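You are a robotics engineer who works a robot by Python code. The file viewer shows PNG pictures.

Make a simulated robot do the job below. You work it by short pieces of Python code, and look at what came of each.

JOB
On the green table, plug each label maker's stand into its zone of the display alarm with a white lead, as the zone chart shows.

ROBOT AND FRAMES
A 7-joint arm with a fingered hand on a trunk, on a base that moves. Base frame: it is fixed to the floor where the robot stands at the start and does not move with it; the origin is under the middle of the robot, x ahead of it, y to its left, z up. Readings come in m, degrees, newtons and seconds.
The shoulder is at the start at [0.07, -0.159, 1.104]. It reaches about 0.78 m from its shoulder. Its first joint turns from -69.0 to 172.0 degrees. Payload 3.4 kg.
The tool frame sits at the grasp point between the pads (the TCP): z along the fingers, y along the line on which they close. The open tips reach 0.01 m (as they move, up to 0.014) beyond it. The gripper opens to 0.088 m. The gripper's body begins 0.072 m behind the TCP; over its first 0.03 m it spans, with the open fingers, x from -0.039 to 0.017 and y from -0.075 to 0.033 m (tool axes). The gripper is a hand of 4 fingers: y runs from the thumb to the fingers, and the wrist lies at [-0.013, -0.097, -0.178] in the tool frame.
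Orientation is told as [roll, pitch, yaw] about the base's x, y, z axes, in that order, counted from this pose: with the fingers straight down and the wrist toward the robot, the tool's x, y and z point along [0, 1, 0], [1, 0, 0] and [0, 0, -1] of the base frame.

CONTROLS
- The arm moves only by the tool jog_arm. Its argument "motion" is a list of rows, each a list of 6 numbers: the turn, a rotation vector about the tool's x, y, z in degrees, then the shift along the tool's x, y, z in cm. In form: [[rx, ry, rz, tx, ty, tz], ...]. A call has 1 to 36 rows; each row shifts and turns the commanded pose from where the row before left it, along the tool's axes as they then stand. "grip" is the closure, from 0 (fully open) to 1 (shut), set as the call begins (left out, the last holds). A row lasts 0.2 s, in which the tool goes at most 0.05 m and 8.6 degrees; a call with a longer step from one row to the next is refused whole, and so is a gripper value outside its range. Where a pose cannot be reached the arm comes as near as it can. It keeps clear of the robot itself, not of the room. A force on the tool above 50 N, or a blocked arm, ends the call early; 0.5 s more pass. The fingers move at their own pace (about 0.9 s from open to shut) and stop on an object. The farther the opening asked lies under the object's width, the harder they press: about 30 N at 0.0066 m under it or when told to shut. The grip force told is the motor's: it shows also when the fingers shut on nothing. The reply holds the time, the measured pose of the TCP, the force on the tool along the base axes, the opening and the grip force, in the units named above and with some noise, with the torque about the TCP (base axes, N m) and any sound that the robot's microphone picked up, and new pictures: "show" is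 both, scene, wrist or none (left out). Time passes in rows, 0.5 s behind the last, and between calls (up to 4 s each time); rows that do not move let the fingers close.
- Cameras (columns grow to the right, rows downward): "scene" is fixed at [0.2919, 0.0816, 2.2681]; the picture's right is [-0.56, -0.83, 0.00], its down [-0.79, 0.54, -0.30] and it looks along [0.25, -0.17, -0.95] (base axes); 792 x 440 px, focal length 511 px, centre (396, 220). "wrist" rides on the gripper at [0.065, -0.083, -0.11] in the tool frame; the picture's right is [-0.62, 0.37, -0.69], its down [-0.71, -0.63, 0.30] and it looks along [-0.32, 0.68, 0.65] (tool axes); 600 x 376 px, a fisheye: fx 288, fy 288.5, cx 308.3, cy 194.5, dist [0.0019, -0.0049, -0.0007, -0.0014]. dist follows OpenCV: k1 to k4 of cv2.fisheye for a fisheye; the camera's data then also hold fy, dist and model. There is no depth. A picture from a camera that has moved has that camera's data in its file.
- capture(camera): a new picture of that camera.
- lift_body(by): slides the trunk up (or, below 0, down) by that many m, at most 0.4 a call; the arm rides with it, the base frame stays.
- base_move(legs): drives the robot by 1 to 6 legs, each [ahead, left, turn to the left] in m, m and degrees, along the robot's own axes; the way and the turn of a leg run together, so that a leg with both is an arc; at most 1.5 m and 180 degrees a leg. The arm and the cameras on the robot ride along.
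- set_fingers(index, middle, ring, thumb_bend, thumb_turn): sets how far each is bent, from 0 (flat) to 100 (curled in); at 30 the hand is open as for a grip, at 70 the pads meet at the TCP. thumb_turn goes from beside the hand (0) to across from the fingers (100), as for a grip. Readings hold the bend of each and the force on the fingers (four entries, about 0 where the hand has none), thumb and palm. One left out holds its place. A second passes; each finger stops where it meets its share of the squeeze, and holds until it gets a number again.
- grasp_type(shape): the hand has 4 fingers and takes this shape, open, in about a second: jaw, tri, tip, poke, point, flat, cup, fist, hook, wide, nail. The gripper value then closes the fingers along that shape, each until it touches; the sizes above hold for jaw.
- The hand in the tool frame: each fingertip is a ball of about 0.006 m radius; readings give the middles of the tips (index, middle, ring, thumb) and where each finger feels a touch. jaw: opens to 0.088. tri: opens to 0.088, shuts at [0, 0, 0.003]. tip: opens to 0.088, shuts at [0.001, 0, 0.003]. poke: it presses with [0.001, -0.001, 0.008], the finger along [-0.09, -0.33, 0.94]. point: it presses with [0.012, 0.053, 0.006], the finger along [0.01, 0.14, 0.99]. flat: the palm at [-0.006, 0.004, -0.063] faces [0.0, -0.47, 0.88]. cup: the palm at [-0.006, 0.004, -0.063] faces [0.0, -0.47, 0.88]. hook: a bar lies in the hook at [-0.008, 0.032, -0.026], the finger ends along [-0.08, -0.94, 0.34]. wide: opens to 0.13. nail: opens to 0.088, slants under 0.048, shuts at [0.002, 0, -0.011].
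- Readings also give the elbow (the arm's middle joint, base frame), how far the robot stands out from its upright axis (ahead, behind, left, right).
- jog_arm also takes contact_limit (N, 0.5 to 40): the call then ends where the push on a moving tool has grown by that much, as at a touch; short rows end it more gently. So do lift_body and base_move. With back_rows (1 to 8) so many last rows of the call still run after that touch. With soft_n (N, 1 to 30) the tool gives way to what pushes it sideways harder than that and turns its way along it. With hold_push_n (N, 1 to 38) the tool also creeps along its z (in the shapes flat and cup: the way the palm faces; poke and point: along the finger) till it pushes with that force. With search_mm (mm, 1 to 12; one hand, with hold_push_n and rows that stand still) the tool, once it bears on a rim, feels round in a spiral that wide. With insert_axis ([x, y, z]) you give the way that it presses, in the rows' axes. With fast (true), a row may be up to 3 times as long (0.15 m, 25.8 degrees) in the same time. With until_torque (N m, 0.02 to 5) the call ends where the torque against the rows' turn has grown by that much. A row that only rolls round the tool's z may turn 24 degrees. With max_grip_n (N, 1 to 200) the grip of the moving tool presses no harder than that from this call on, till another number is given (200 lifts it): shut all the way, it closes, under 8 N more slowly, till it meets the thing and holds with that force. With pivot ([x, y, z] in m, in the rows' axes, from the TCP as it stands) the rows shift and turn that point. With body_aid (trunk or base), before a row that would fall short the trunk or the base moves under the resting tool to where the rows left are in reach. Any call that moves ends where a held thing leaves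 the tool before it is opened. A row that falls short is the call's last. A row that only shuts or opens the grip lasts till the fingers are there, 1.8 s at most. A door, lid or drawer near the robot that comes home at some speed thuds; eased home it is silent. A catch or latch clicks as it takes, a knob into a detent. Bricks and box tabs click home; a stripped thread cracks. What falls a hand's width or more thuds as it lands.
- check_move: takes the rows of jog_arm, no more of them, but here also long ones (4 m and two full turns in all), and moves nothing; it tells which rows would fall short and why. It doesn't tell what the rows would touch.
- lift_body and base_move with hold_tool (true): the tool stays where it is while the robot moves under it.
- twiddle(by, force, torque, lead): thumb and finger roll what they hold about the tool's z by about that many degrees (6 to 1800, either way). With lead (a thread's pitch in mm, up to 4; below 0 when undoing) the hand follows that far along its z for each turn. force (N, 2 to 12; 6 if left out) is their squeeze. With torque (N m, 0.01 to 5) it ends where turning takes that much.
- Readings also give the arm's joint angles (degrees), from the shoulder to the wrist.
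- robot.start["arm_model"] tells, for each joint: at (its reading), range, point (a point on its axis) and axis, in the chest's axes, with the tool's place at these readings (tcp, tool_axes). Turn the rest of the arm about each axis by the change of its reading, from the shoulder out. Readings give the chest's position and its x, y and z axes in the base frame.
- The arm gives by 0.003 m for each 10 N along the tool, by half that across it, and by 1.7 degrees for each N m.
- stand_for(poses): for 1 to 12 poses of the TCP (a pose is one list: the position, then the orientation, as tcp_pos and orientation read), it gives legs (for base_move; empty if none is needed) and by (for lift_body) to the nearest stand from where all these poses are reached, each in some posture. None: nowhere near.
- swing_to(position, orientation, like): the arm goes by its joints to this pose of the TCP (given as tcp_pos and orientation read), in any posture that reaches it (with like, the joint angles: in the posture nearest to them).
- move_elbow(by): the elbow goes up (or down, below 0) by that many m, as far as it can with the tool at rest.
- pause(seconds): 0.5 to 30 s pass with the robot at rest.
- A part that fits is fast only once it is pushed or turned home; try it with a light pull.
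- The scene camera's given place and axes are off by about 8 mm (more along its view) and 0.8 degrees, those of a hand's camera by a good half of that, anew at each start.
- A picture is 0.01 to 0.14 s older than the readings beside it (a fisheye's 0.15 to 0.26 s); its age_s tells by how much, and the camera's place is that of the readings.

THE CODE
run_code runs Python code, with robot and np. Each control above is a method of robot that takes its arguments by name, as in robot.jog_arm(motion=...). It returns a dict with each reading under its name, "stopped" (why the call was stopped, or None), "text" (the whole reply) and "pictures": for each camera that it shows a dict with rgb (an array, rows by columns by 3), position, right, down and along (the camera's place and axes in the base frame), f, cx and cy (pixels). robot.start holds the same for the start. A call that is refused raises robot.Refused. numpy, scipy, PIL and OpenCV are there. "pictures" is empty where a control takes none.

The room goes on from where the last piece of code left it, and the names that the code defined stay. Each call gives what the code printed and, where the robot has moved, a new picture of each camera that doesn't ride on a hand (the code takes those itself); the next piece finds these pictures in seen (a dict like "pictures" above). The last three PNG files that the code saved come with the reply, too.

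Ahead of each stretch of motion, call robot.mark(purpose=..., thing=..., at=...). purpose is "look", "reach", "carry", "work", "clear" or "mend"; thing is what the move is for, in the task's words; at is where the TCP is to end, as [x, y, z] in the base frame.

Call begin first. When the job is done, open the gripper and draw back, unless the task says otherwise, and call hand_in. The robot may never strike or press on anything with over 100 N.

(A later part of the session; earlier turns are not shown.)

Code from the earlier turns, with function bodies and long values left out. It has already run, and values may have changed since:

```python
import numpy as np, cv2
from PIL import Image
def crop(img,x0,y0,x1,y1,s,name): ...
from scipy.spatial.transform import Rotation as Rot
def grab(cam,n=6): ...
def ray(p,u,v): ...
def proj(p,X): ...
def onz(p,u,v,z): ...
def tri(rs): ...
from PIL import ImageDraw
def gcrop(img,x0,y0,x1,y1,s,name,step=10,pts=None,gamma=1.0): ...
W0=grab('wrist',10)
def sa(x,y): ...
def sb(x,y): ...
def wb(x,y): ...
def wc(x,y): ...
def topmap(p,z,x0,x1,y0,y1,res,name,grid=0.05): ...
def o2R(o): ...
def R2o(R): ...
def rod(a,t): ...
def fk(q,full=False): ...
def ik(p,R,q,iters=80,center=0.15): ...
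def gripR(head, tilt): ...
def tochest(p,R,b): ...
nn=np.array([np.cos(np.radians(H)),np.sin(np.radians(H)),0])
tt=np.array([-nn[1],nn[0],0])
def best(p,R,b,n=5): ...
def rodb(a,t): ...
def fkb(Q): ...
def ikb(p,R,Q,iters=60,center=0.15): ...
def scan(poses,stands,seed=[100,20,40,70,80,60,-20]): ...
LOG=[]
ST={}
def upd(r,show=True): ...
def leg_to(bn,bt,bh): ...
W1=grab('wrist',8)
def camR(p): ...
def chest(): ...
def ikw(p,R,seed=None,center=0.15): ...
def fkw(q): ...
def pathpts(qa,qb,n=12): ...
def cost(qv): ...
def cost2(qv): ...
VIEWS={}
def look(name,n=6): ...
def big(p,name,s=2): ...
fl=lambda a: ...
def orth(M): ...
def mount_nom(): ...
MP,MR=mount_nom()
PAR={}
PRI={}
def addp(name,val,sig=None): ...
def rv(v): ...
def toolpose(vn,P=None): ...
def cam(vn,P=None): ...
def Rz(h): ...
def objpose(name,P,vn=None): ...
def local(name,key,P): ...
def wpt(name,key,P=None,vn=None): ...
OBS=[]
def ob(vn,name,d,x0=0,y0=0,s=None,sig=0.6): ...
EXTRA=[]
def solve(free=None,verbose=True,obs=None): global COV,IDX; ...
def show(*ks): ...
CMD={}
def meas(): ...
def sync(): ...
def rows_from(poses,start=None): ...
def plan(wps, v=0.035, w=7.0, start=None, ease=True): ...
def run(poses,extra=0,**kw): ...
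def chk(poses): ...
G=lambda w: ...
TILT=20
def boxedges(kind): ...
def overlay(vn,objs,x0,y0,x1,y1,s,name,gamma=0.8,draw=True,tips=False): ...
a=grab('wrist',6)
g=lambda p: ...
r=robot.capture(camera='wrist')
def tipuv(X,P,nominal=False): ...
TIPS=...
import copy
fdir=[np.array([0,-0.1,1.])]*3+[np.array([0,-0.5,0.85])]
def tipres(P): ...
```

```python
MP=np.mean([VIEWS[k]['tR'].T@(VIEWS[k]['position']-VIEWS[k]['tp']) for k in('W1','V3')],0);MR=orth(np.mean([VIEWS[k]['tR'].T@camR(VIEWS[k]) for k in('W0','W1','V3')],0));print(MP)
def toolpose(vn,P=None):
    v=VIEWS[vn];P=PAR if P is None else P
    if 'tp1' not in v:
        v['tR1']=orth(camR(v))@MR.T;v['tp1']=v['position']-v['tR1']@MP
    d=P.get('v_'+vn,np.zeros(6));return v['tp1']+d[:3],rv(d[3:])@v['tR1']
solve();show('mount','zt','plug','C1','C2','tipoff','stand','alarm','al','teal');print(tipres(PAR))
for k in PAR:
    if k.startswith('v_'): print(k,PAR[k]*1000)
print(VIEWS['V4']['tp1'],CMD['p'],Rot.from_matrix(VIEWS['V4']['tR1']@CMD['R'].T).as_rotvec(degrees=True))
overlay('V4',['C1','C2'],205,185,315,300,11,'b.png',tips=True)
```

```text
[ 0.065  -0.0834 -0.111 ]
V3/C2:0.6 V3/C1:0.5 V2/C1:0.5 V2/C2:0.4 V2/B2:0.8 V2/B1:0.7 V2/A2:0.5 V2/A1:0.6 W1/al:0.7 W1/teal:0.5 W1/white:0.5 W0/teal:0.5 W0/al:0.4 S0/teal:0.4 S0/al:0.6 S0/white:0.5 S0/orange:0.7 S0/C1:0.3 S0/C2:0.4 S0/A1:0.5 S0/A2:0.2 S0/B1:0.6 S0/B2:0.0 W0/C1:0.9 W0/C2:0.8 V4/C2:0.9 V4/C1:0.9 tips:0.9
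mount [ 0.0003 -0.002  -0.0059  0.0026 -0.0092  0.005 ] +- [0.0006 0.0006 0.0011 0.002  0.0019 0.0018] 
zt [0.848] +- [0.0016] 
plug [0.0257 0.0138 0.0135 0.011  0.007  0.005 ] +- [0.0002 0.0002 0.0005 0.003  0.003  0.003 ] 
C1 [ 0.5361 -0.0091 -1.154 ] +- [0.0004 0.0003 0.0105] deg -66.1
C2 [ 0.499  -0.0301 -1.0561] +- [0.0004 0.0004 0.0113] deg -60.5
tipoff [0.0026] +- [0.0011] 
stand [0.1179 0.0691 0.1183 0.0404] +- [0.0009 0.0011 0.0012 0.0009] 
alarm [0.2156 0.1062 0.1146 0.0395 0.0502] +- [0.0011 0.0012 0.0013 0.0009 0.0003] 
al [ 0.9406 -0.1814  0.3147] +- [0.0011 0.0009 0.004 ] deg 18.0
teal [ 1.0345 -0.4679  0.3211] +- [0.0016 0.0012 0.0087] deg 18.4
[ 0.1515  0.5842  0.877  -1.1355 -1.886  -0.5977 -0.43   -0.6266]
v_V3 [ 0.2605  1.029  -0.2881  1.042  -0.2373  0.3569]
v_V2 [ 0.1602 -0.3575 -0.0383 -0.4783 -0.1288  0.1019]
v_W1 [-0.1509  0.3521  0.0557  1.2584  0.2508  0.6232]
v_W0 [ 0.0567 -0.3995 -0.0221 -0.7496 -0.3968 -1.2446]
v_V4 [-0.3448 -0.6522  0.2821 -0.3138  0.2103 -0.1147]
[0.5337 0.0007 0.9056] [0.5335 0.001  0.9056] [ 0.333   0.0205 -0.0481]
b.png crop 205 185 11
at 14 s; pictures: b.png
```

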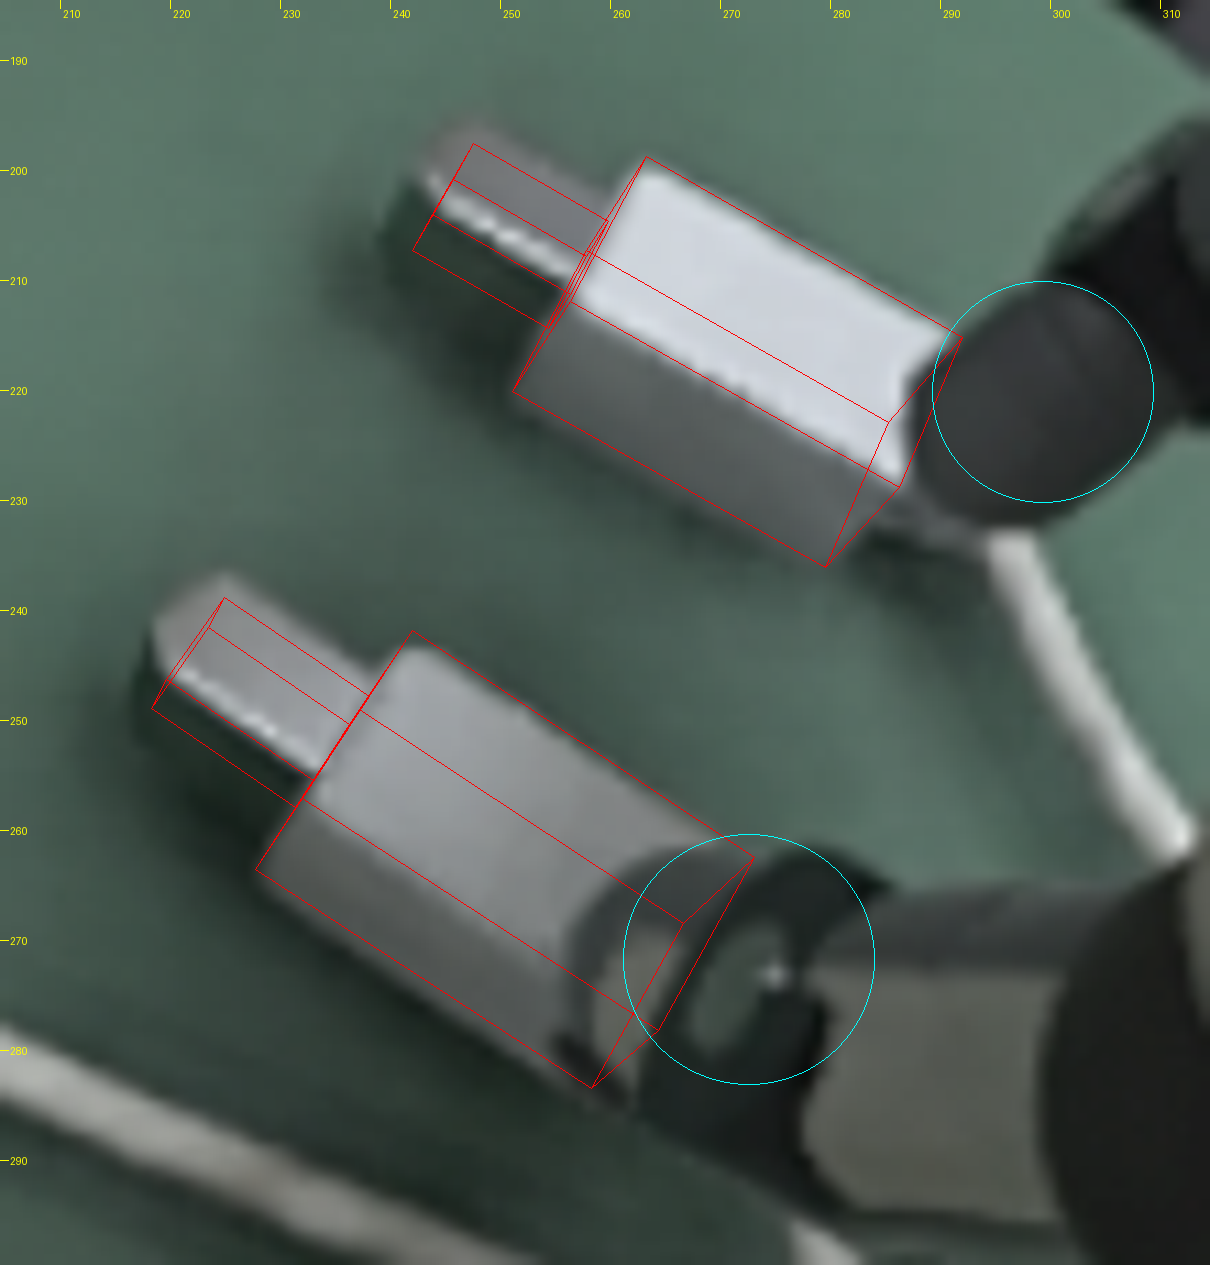

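```python
for k in PAR:
    if k.startswith('v_'): PRI[k]=(np.zeros(6),np.array([.0005]*3+[.002]*3))
def ob(vn,name,d,x0=0,y0=0,s=None,sig=0.6):
    if vn[0]!='S' and 'v_'+vn not in PAR: addp('v_'+vn,np.zeros(6),[.0005]*3+[.002]*3)
    for key,(X,Y) in d.items():
        uv=np.array([X,Y],float) if s is None else np.array([x0+X/s-.5,y0+Y/s-.5])
        OBS.append(dict(v=vn,o=name,k=key,uv=uv,sig=sig))
solve();show('mount','zt','plug','C1')
TIPC=np.array([0,0.0003,0.003])
def grasp_pose(name,vn=None,dz=0.0012,tilt=None):
    c1,R1=objpose(name,PAR);Rg=gripR(np.degrees(PAR[name][2]),TILT if tilt is None else tilt)
    return c1+[0,0,dz]-Rg@TIPC,Rg
pg,Rg=grasp_pose('C1');print(pg)
ps_=plan([(pg+[0,0,0.015]-0.002*Rg[:,0]*[1,1,0],Rg),(pg+[0,0,0.003],Rg)],v=0.008,ease=False)+[(pg+[0,0,z],Rg) for z in(0.0015,0)]
r=run(ps_,extra=1,contact_limit=3)
print(r['finger forces'],r['fingertips'])
look('V5');overlay('V5',['C1','C2'],225,150,345,290,9,'a.png',tips=True);overlay('V5',['C1','C2'],225,150,345,290,9,'b.png',draw=False)
print(toolpose('V5')[0]-CMD['p'])
```

```text
V3/C2:0.6 V3/C1:0.5 V2/C1:0.4 V2/C2:0.4 V2/B2:0.8 V2/B1:0.6 V2/A2:0.5 V2/A1:0.6 W1/al:0.7 W1/teal:0.5 W1/white:0.4 W0/teal:0.5 W0/al:0.4 S0/teal:0.3 S0/al:0.6 S0/white:0.4 S0/orange:0.7 S0/C1:0.3 S0/C2:0.3 S0/A1:0.5 S0/A2:0.2 S0/B1:0.5 S0/B2:0.2 W0/C1:0.9 W0/C2:0.5 V4/C2:0.9 V4/C1:0.9 tips:0.8
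mount [-0.0004 -0.0018 -0.0054  0.0021 -0.0076  0.0024] +- [0.0007 0.0007 0.0012 0.0024 0.0022 0.0023] 
zt [0.8488] +- [0.0017] 
plug [0.0255 0.0137 0.0133 0.011  0.007  0.005 ] +- [0.0002 0.0002 0.0005 0.003  0.003  0.003 ] 
C1 [ 0.5361 -0.009  -1.1519] +- [0.0005 0.0004 0.0106] deg -66.0
[ 0.536  -0.008   0.8595]
t 16.5 stop None p [0.5364, -0.0091, 0.8601] o [19.7, -0.1, -156.2] F [-0.2, -0.1, 1.2] T [0.0, -0.04, -0.01] w 0.0229 gf 0.0 q [97.2, 2.2, 50.5, 87.6, 134.6, 80.0, 71.6]
    ['touch: [-, -, -, [-0.006, -0.0202, 0.0101]]', "joints allow a turn about the tool's z of: [100.0, -340.0]"]
   err mm [ 0.4 -1.1  0.6] deg [ 0.23  0.21 -0.2 ]
[0.0, 0.0, 0.0, 0.1, 1.1, 0.0] [[0.0005, 0.0195, 0.0029], [-0.0074, -0.003, -0.0397], [-0.0208, -0.0059, -0.0463], [-0.0004, -0.0187, 0.0026]]
a.png crop 225 150 9
b.png crop 225 150 9
[-0.002  -0.0008  0.0016]
at 17 s; pictures: scene, a.png, b.png
```

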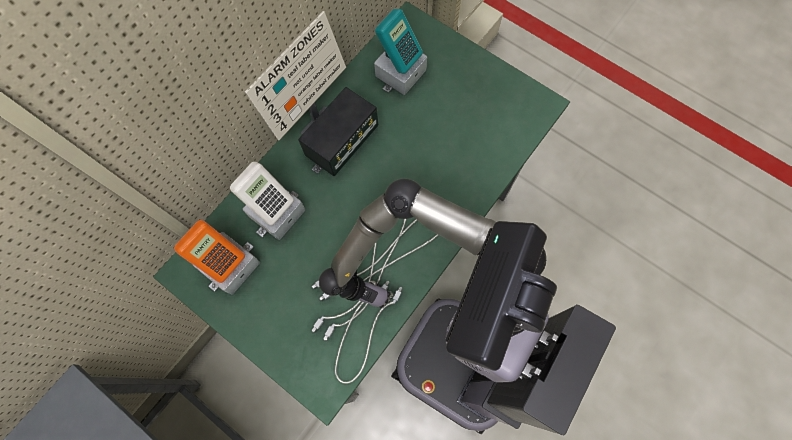

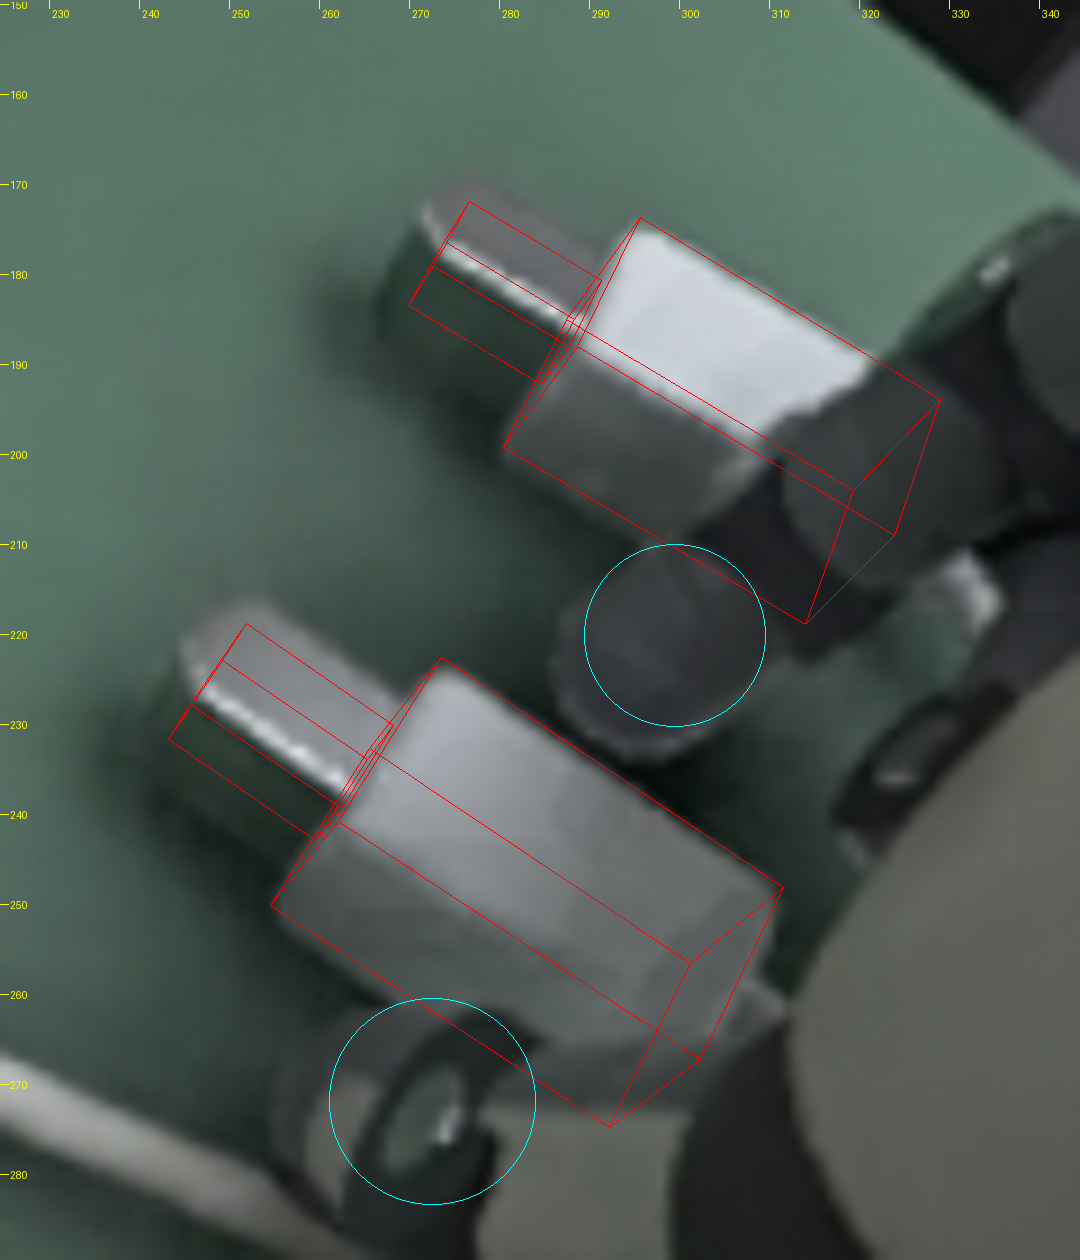

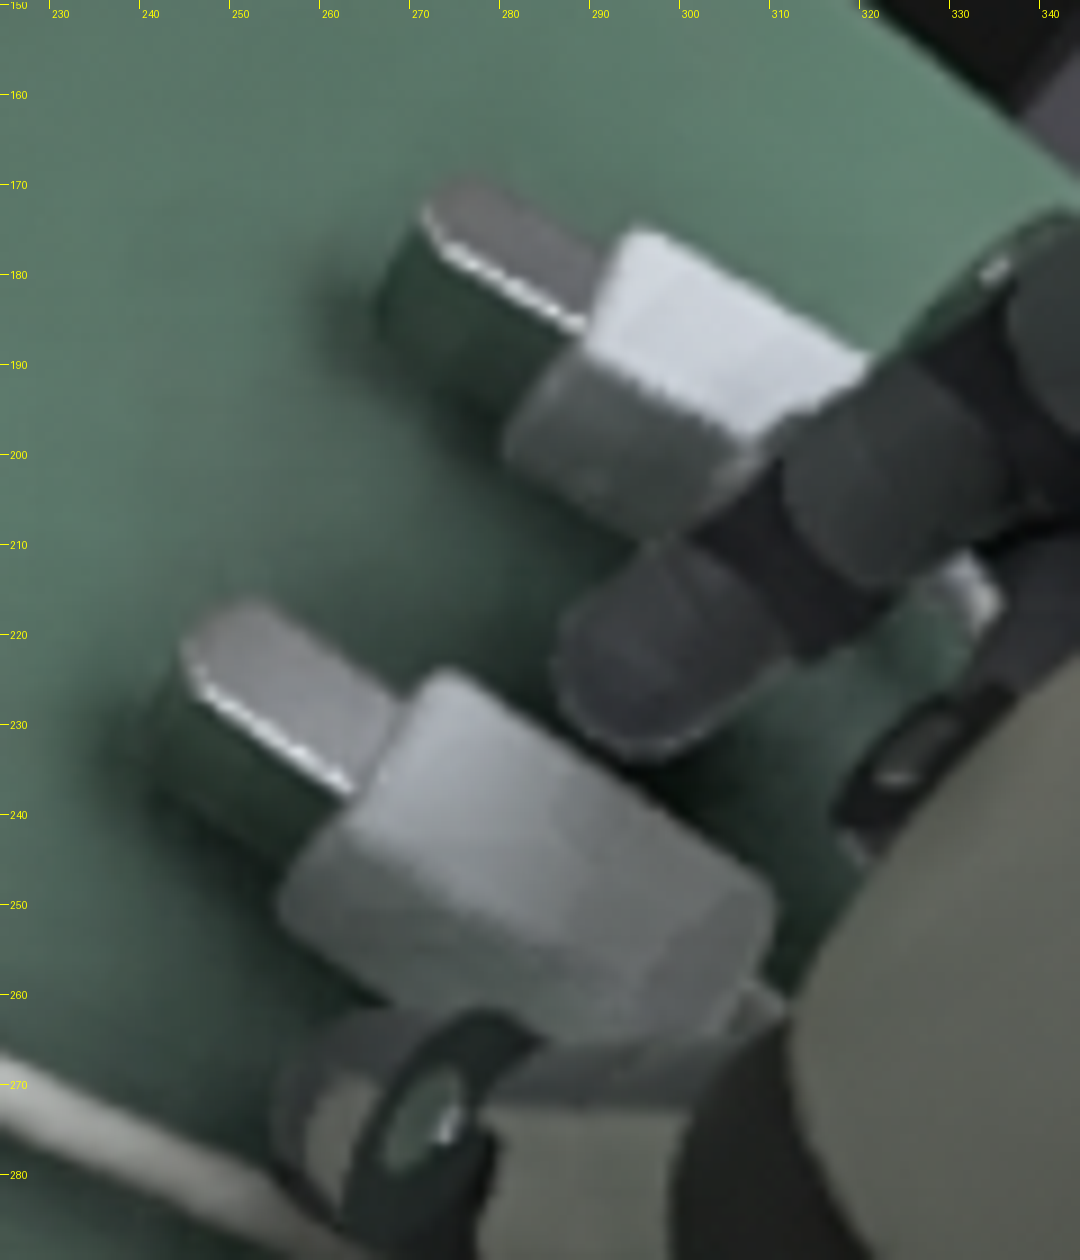

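```python
robot.mark(purpose='reach',thing='first plug of the top white lead',at=fl(CMD['p']))
r=run([(CMD['p']+[0,0,0.0008],CMD['R'])],extra=4,grip=1.0,max_grip_n=25)
print(r['text'])
look('V6');print(toolpose('V6')[0]-CMD['p'],Rot.from_matrix(toolpose('V6')[1]@CMD['R'].T).as_rotvec(degrees=True))
overlay('V6',['C1','C2'],225,150,345,290,9,'a.png',tips=True);overlay('V6',['C1','C2'],225,150,345,290,9,'b.png',draw=False)
```

```text
t 18.6 stop None p [0.5348, -0.0083, 0.8604] o [19.7, -0.1, -156.2] F [-0.3, -0.3, -0.1] T [0.01, 0.0, 0.03] w 0.0088 gf 11.2 q [97.3, 2.2, 50.4, 87.8, 134.5, 79.9, 71.7]
    ['mean force: [0.09, -0.13, -0.37]', 'touch: [[-0.0002, 0.0069, 0.0028], -, -, [-0.0002, -0.0069, 0.0021]]', "joints allow a turn about the tool's z of: [100.0, -340.0]"]
   err mm [-1.2 -0.3  0.1] deg [ 0.23  0.21 -0.2 ]
clock: 18.6
tcp_pos: [0.5348, -0.0083, 0.8604]
orientation: [19.7, -0.1, -156.2]
contact_force: [-0.3, -0.3, -0.1]
mean force: [0.09, -0.13, -0.37]
torque: [0.01, 0.0, 0.03]
width: 0.0088
grasp_force: 11.2
shape: tip
bend: [65.0, 100.0, 100.0, 65.0, 100.0]
finger forces: [10.5, 0.0, 0.1, 0.1, 10.6, 0.1]
fingertips: [[0.0001, 0.0101, 0.0041], [-0.0067, -0.0026, -0.0478], [-0.0202, -0.003, -0.0538], [0.0004, -0.0112, 0.0024]]
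touch: [[-0.0002, 0.0069, 0.0028], -, -, [-0.0002, -0.0069, 0.0021]]
joint angles: [97.3, 2.2, 50.4, 87.8, 134.5, 79.9, 71.7]
elbow: [0.6192, -0.1355, 1.2025]
joints allow a turn about the tool's z of: [100.0, -340.0]
trunk travel left (down, up): [-0.807, 0.033]
robot x, y, heading: [0.2432, -0.1467, 24.2]
stands out: [0.48, 0.255, 0.257, 0.257]
chest position: [0.2408, -0.1443, 1.1836]
chest axes: [[0.9117, 0.4108, -0.0008], [-0.4108, 0.9117, 0.0005], [0.0009, -0.0001, 1.0]]
[-0.0026 -0.0012 -0.0006] [ 0.3489  0.0509 -0.1714]
a.png crop 225 150 9
b.png crop 225 150 9
at 19 s; pictures: scene, a.png, b.png
```

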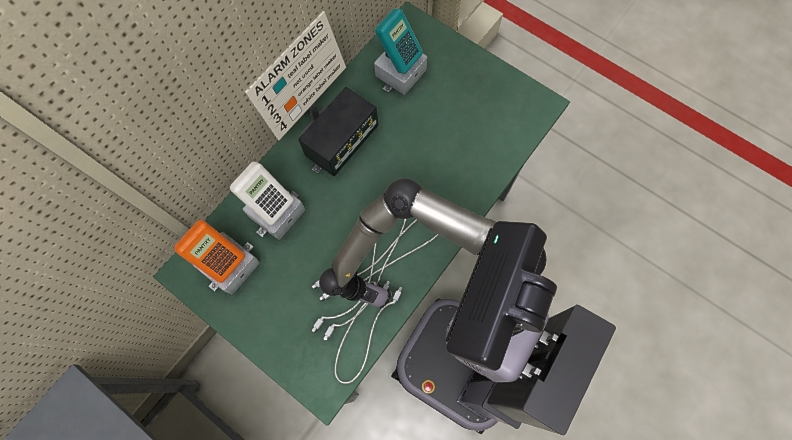

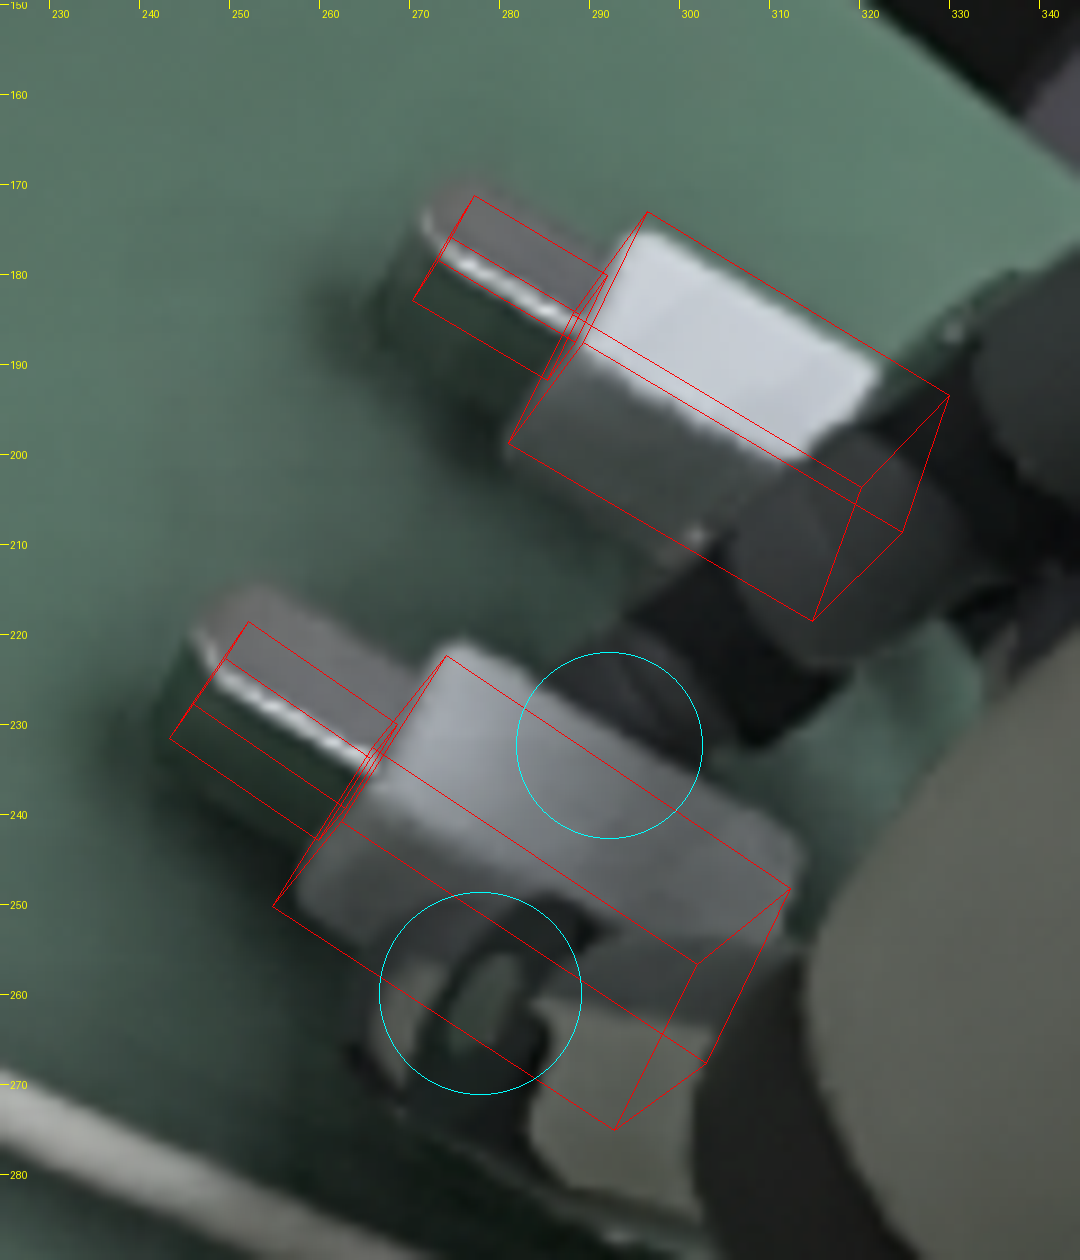

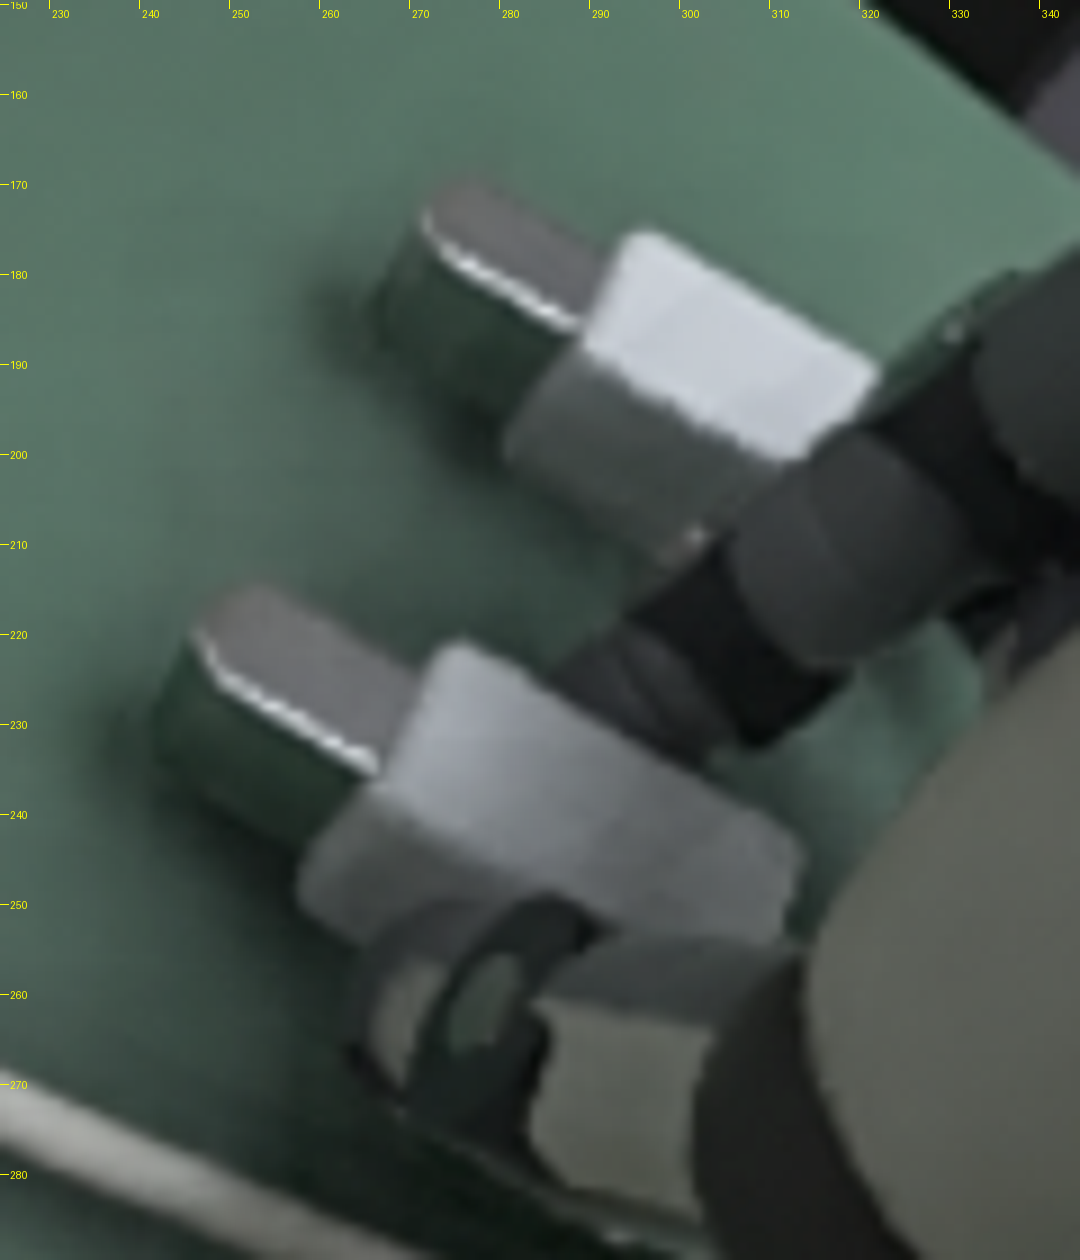

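```python
from scipy.ndimage import map_coordinates,gaussian_filter
def lum(vn):
    v=VIEWS[vn]
    if 'lum' not in v: v['lum']=(v['rgb'].astype(float)@[.3,.59,.11])
    return v['lum']
def edges(vn,on,E,rng_=1.6,sig=0.5,minc=4,replace=True):
    # E: list of (keyA,keyB,polarity or 0) ; samples along each segment
    if 'v_'+vn not in PAR: ob(vn,on,{})
    if replace: OBS[:]=[o for o in OBS if not(o['v']==vn and o['o']==on and 'n' in o)]
    cm=cam(vn);L=lum(vn);p,R=objpose(on,PAR,vn);ss=np.arange(-rng_-.5,rng_+.51,.1)
    f=lambda k:proj(cm,p+R@local(on,k,PAR))
    for a,b,pol in E:
        A,B=f(a),f(b);ln=np.linalg.norm(B-A);m=max(1,int(ln/4))
        for s in (np.arange(m)+.5)/m:
            mk=lambda s:(a[0],)+tuple(np.array(a[1:])*(1-s)+np.array(b[1:])*s)
            k=mk(s);u=f(k);d=f(mk(s+.01))-u;d/=np.linalg.norm(d);n_=np.array([-d[1],d[0]])
            if not(3<u[0]<596 and 3<u[1]<372): continue
            w=np.linspace(-1,1,7)*min(2,ln/2)
            pts=u+ss[:,None,None]*n_+w[None,:,None]*d
            pr=map_coordinates(L,[pts[...,1],pts[...,0]],order=3,mode='nearest').mean(1)
            if pol=='ridge': g=pr[5:-5]-pr.mean()
            else:
                g=(pr[10:]-pr[:-10]);g=np.abs(g) if pol==0 else g*pol
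            i=np.argmax(g)
            if i==0 or i==len(g)-1 or g[i]<minc: continue
            OBS.append(dict(v=vn,o=on,k=k,uv=u+ss[5+i]*n_,n=n_,sig=sig))
def drawobs(vn,name,x0,y0,s):
    im=Image.open(name);d=ImageDraw.Draw(im)
    for o in OBS:
        if o['v']==vn:
            X,Y=(o['uv']-[x0,y0]+.5)*s;d.ellipse([X-2,Y-2,X+2,Y+2],fill=(0,255,0) if 'n' in o else (255,255,0))
    im.save(name)
PAR['plug'][3:]=[0.0105,0.0085,0.0085];PRI['plug']=(PAR['plug'].copy(),np.full(6,.003))
def pedges(bl=(0.85,-0.85),tr=(0.85,-0.85),tl=(0.85,-0.85),rear=False,nose=True):
    E=[(('b',tr[0],-1,1),('b',tr[1],-1,1),0),(('b',1,-.8,1),('b',1,.6,1),0),(('b',1,1,.3),('b',1,1,-.8),0)]
    if bl: E.append((('b',bl[0],1,-1),('b',bl[1],1,-1),0))
    if tl: E.append((('b',tl[0],1,1),('b',tl[1],1,1),0))
    if rear: E.append((('b',-1,-.7,1),('b',-1,rear,1),0))
    if nose: E+=[(('n',.15,-1,1),('n',.85,-1,1),0),(('n',.15,1,1),('n',.85,1,1),'ridge'),(('n',.15,1,-1),('n',.85,1,-1),0)]
    return E
OBS[:]=[o for o in OBS if not(o['v']=='V4')]
for it in range(3):
    edges('V4','C2',pedges(tr=(.85,-.7),tl=(.85,-.8)));edges('V4','C1',pedges(tr=(.8,-.6),tl=(.85,0),bl=(.85,-.6)))
    edges('V5','C2',pedges(tr=(.85,-.4),tl=(.85,0),bl=(.85,.1)));edges('V5','C1',pedges(tr=(.8,-.8),tl=(.85,.2),bl=(.85,.4),rear=0.3))
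    edges('V3','C2',pedges(rear=.7));edges('V3','C1',pedges(rear=.7,tl=None,bl=None))
    solve(verbose=it==2)
show('mount','zt','plug','C1','C2')
for k in PAR:
    if k.startswith('v_'): print(k,PAR[k]*1000)
overlay('V5',['C1','C2'],225,160,335,280,10,'a.png');drawobs('V5','a.png',225,160,10)
overlay('V4',['C1','C2'],205,185,315,300,10,'b.png');drawobs('V4','b.png',205,185,10)
```

```text
V3/C2:0.7 V3/C1:0.7 V2/C1:0.5 V2/C2:0.5 V2/B2:1.1 V2/B1:1.0 V2/A2:0.7 V2/A1:0.9 W1/al:0.6 W1/teal:0.5 W1/white:0.4 W0/teal:0.5 W0/al:0.4 S0/teal:0.3 S0/al:0.6 S0/white:0.4 S0/orange:0.7 S0/C1:0.3 S0/C2:0.2 S0/A1:0.4 S0/A2:0.1 S0/B1:0.4 S0/B2:0.2 W0/C1:0.7 W0/C2:0.4 V4/C2:0.5 V4/C1:0.4 V5/C2:0.8 V5/C1:0.8 tips:0.8
mount [-0.0006 -0.0016 -0.0055  0.0019 -0.0072  0.002 ] +- [0.0006 0.0007 0.0012 0.0022 0.002  0.0022] 
zt [0.848] +- [0.0015] 
plug [0.0256 0.0133 0.0147 0.0105 0.0071 0.012 ] +- [0.0002 0.0001 0.0002 0.003  0.0002 0.0003] 
C1 [ 0.5361 -0.0087 -1.1589] +- [0.0005 0.0004 0.006 ] deg -66.4
C2 [ 0.4994 -0.03   -1.0495] +- [0.0005 0.0004 0.0075] deg -60.1
v_V3 [ 0.7487  1.1196 -0.3177  3.0366 -1.6003  2.4194]
v_V2 [ 0.048  -0.4278  0.0403 -1.274   0.0702  0.2114]
v_W1 [-0.0836  0.2036  0.0309  1.8824  0.0987  1.0763]
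v_W0 [ 0.1007 -0.2795 -0.0468 -1.1662 -0.6412 -2.506 ]
v_V4 [-0.7052 -0.5116  0.2975 -0.5944  0.4901  0.2138]
v_V5 [-0.138  -0.1476 -0.017  -1.0186  1.2928 -1.9558]
a.png crop 225 160 10
b.png crop 205 185 10
at 19 s; pictures: a.png, b.png
```

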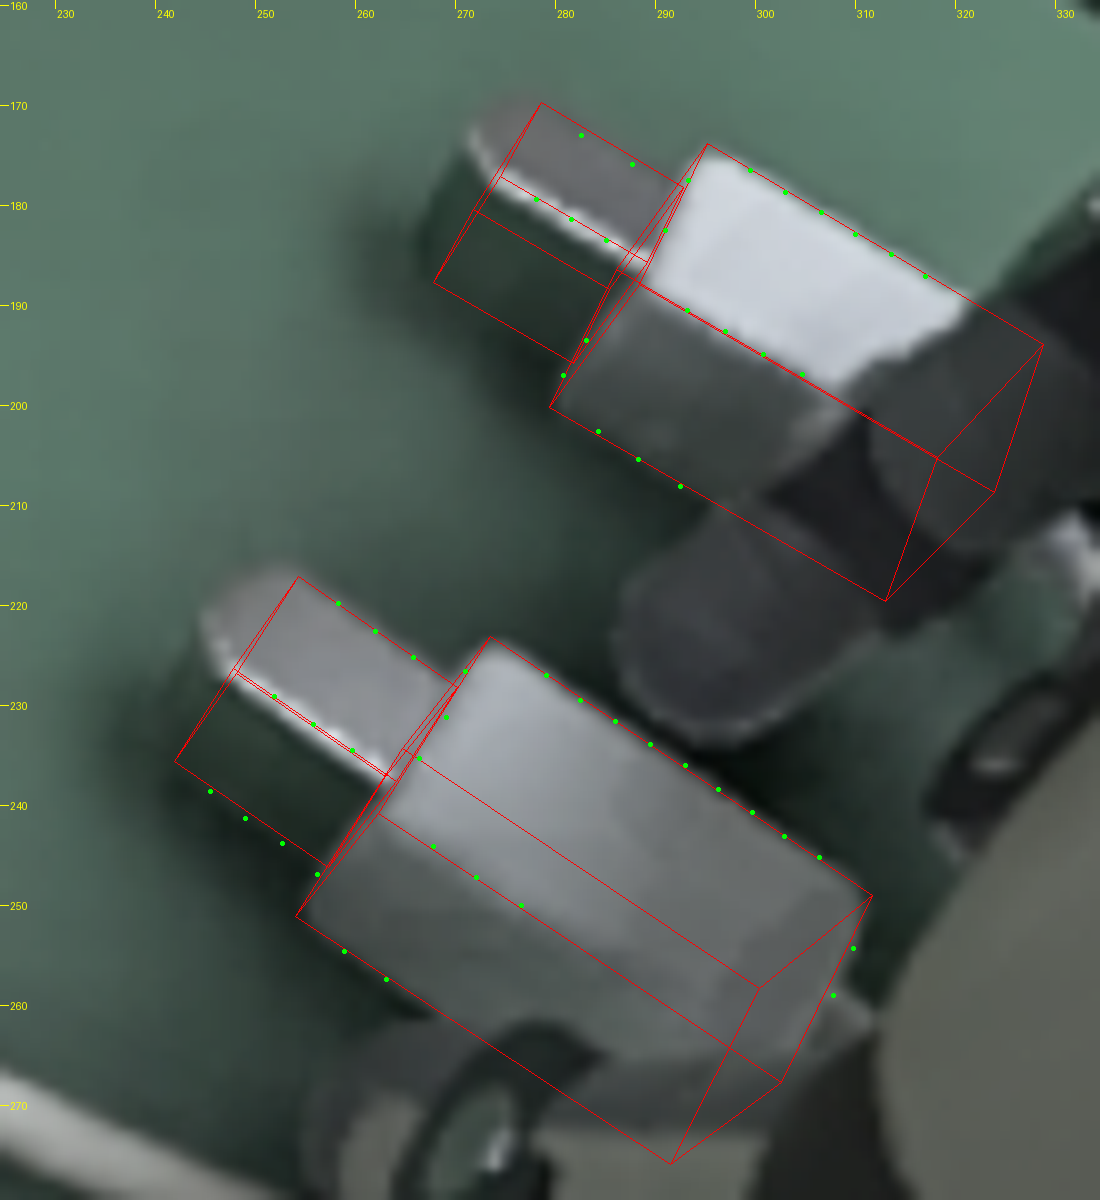

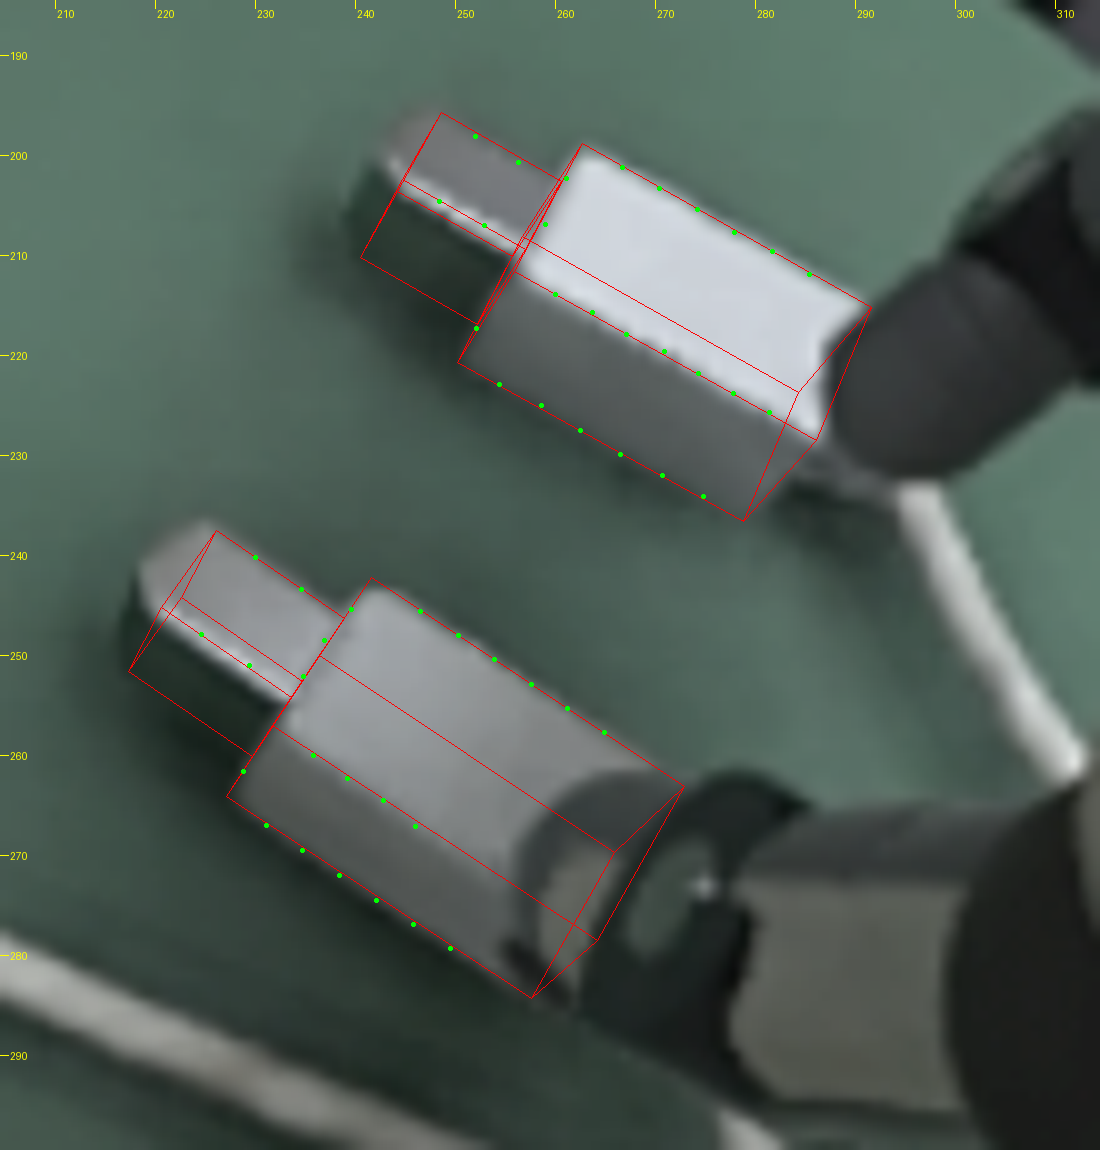

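```python
def rectify(vn,on,key,w=0.04,h=0.03,res=0.0001,gamma=0.8):
    p,R=objpose(on,PAR);cc=wpt(on,key);ys=np.arange(w/2,-w/2,-res);zs=np.arange(h/2,-h/2,-res);Z,Y=np.meshgrid(zs,ys,indexing='ij')
    X=cc+Y.ravel()[:,None]*R[:,1]+Z.ravel()[:,None]*R[:,2]
    uv=proj(cam(vn),X).reshape(*Z.shape,2).astype(np.float32)
    a=cv2.remap(VIEWS[vn]['rgb'],uv[...,0],uv[...,1],cv2.INTER_CUBIC);a=(255*(a/255.)**gamma).astype(np.uint8)
    for m in range(-20,21,5):
        i=int(round((w/2-m/1000)/res));j=int(round((h/2-m/1000)/res))
        if 0<=i<a.shape[1]: a[:12 if m else 30,i]=(255,255,0);a[-(12 if m else 30):,i]=(255,255,0)
        if 0<=j<a.shape[0]: a[j,:12 if m else 30]=(255,255,0);a[j,-(12 if m else 30):]=(255,255,0)
    return a
Image.fromarray(np.vstack([np.hstack([rectify(v,'al','z3'),rectify(v,'al','z4'),rectify(v,'teal','s')]) for v in('W0','W1')])).save('a.png')
H=18.0
def insR(head,tilt):
    a=Rz(np.radians(head))[:,0];return rod(a,np.pi/2)@gripR(head,tilt)
print(insR(18,45))
SK={k:wpt('al',k) for k in('z1','z3','z4')};SK.update({k:wpt(k,'s') for k in('teal','white','orange')})
for k,p in SK.items(): print(k,p,round(p@nn,3),round(p@tt,3))
def track(poses,q=None):
    q=np.array(ST['joint angles']) if q is None else q;c,Rc=chest();out=[]
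    for p,R in poses:
        q,e,m=ik(Rc.T@(p-c),Rc.T@R,q,iters=16,center=0.1);out.append((q.copy(),e,m))
    return out
for tl in(45,55):
    pg,Rg=grasp_pose('C1',tilt=tl)
    ps_=plan([(pg,Rg),(pg+[0.05,0,0.1],Rg),(SK['z1']-0.08*nn+[0,0,.02],insR(H,tl)),(SK['z1']-0.013*nn,insR(H,tl))])
    o=track(ps_)
    for i in range(0,len(o),4): print(o[i][0].round(),round(o[i][1],4),round(o[i][2]))
    print(o[-1][0].round());chk(ps_)
```

```text
[[ 0.891 -0.     0.454]
 [-0.454 -0.     0.891]
 [ 0.    -1.    -0.   ]]
z1 [ 0.9169 -0.1089  0.8881] 0.838 -0.387
z3 [ 0.9481 -0.2042  0.8881] 0.839 -0.487
z4 [ 0.9638 -0.2519  0.8881] 0.839 -0.537
teal [ 1.0347 -0.4663  0.8888] 0.84 -0.763
white [0.8455 0.1047 0.8888] 0.836 -0.162
orange [0.7832 0.2948 0.8888] 0.836 0.038
[ 95.   2.  53.  86. 131.  84.  75.] 0.0 25
[ 85.  -9.  54.  69. 127. 104.  87.] 0.0 11
[102.  -1.  56.  77. 129. 107.  80.] 0.0 8
[114.  14.  53. 102. 111.  85.  73.] 0.0 30
[121.  38.  44. 124.  82.  64.  69.] 0.0 20
[121.  67.  34. 125.  55.  39.  48.] 0.0 19
[119.  54.  11.  98.  70. -21.  26.] 0.0 46
[105.  40.  14.  76.  68. -31.  41.]
28 every row is in reach
fingertips at the last pose, as now bent (base frame): [[0.906, -0.109, 0.878], [0.876, -0.153, 0.89], [0.861, -0.152, 0.892], [0.905, -0.111, 0.899]]
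[ 95.   2.  53.  86. 131.  84.  75.] 0.0 25
[ 83. -11.  52.  65. 127. 106.  88.] 0.0 9
[ 98. -12.  48.  65. 138. 115.  84.] 0.0084 0
[110.   1.  51.  89. 120.  96.  79.] 0.0 19
[121.  21.  44. 116.  94.  72.  81.] 0.0 28
[125.  48.  30. 129.  53.  51.  78.] 0.0 15
[113.  70.  32. 113.  22.  16.  70.] 0.0 31
[89. 59. 53. 84. 15. -4. 76.] 0.0 60
[89. 59. 53. 84. 15. -4. 76.]
29 every row is in reach
fingertips at the last pose, as now bent (base frame): [[0.907, -0.11, 0.878], [0.87, -0.147, 0.89], [0.855, -0.143, 0.892], [0.906, -0.111, 0.899]]
at 19 s; pictures: scene, a.png
```

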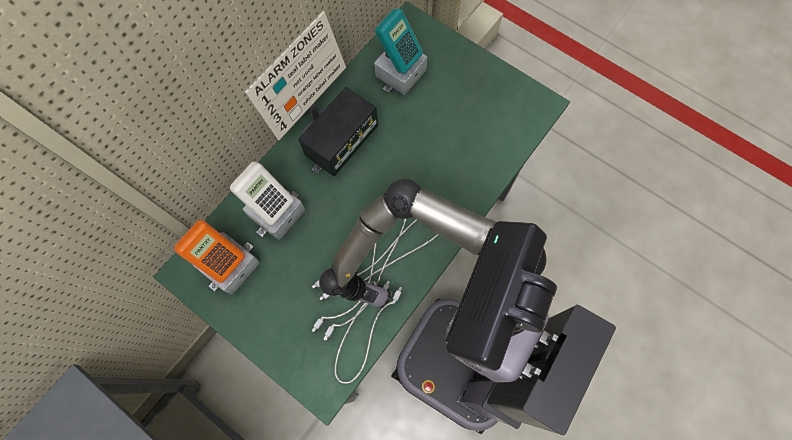

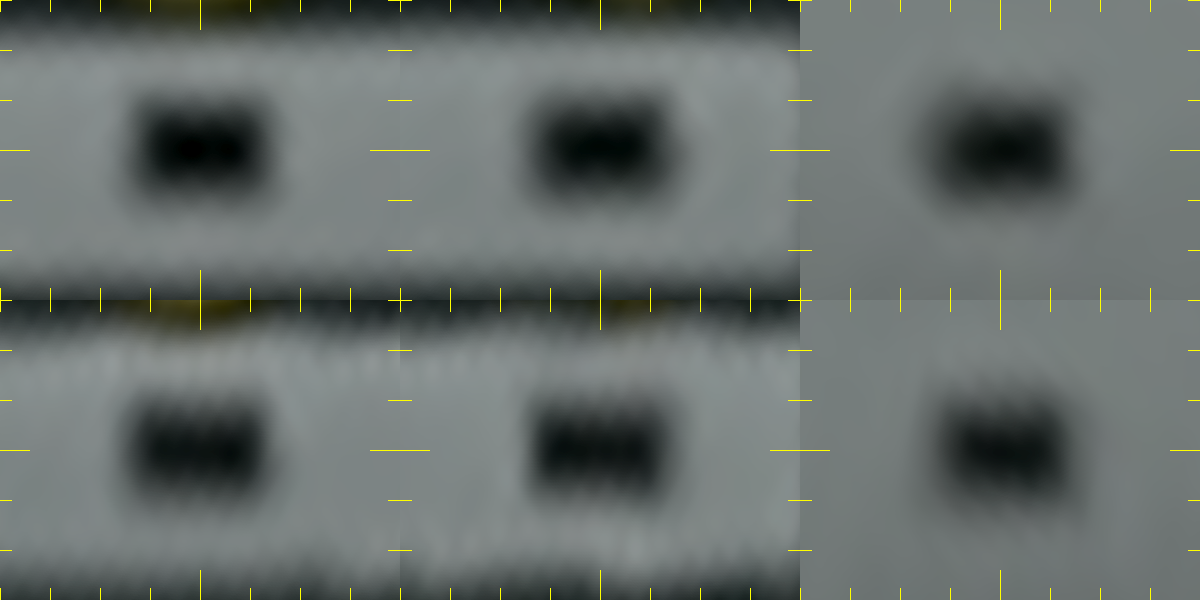

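```python
TILT=45
TC=np.array([0,0,0.0025])
pc=CMD['p']+CMD['R']@TC;hd=np.degrees(np.arctan2(CMD['R'][1,0],CMD['R'][0,0]))
poses=[]
for tl in(20,22,27,33,39,43,45):
    R=gripR(hd,tl);p=pc-R@TC;p[2]=CMD['p'][2]+0.0012*np.sin(np.pi*(tl-20)/25)-0.0001*(tl-20)/25;poses.append((p,R))
robot.mark(purpose='reach',thing='first plug of the top white lead',at=fl(poses[-1][0]))
r=run(poses,extra=1,grip=G(0.022));print(r['finger forces'],r['fingertips'])
look('V7');overlay('V7',['C2'],215,150,345,310,8,'a.png',tips=True)
```

```text
t 21.4 stop None p [0.5357, -0.0064, 0.8598] o [44.7, 0.0, -156.2] F [-0.2, 0.3, -0.3] T [-0.06, 0.01, 0.0] w 0.0205 gf 0.1 q [90.0, -13.6, 45.0, 68.6, 136.2, 98.7, 82.6]
    ["joints allow a turn about the tool's z of: [90.0, -30.0]"]
   err mm [ 0.1  0.7 -0.4] deg [ 0.27  0.12 -0.2 ]
[0.1, 0.0, 0.0, 0.0, 0.1, 0.0] [[0.0015, 0.0173, 0.0039], [-0.0083, -0.0034, -0.04], [-0.0204, -0.0051, -0.0461], [-0.0005, -0.0181, 0.0032]]
a.png crop 215 150 8
at 22 s; pictures: scene, a.png
```

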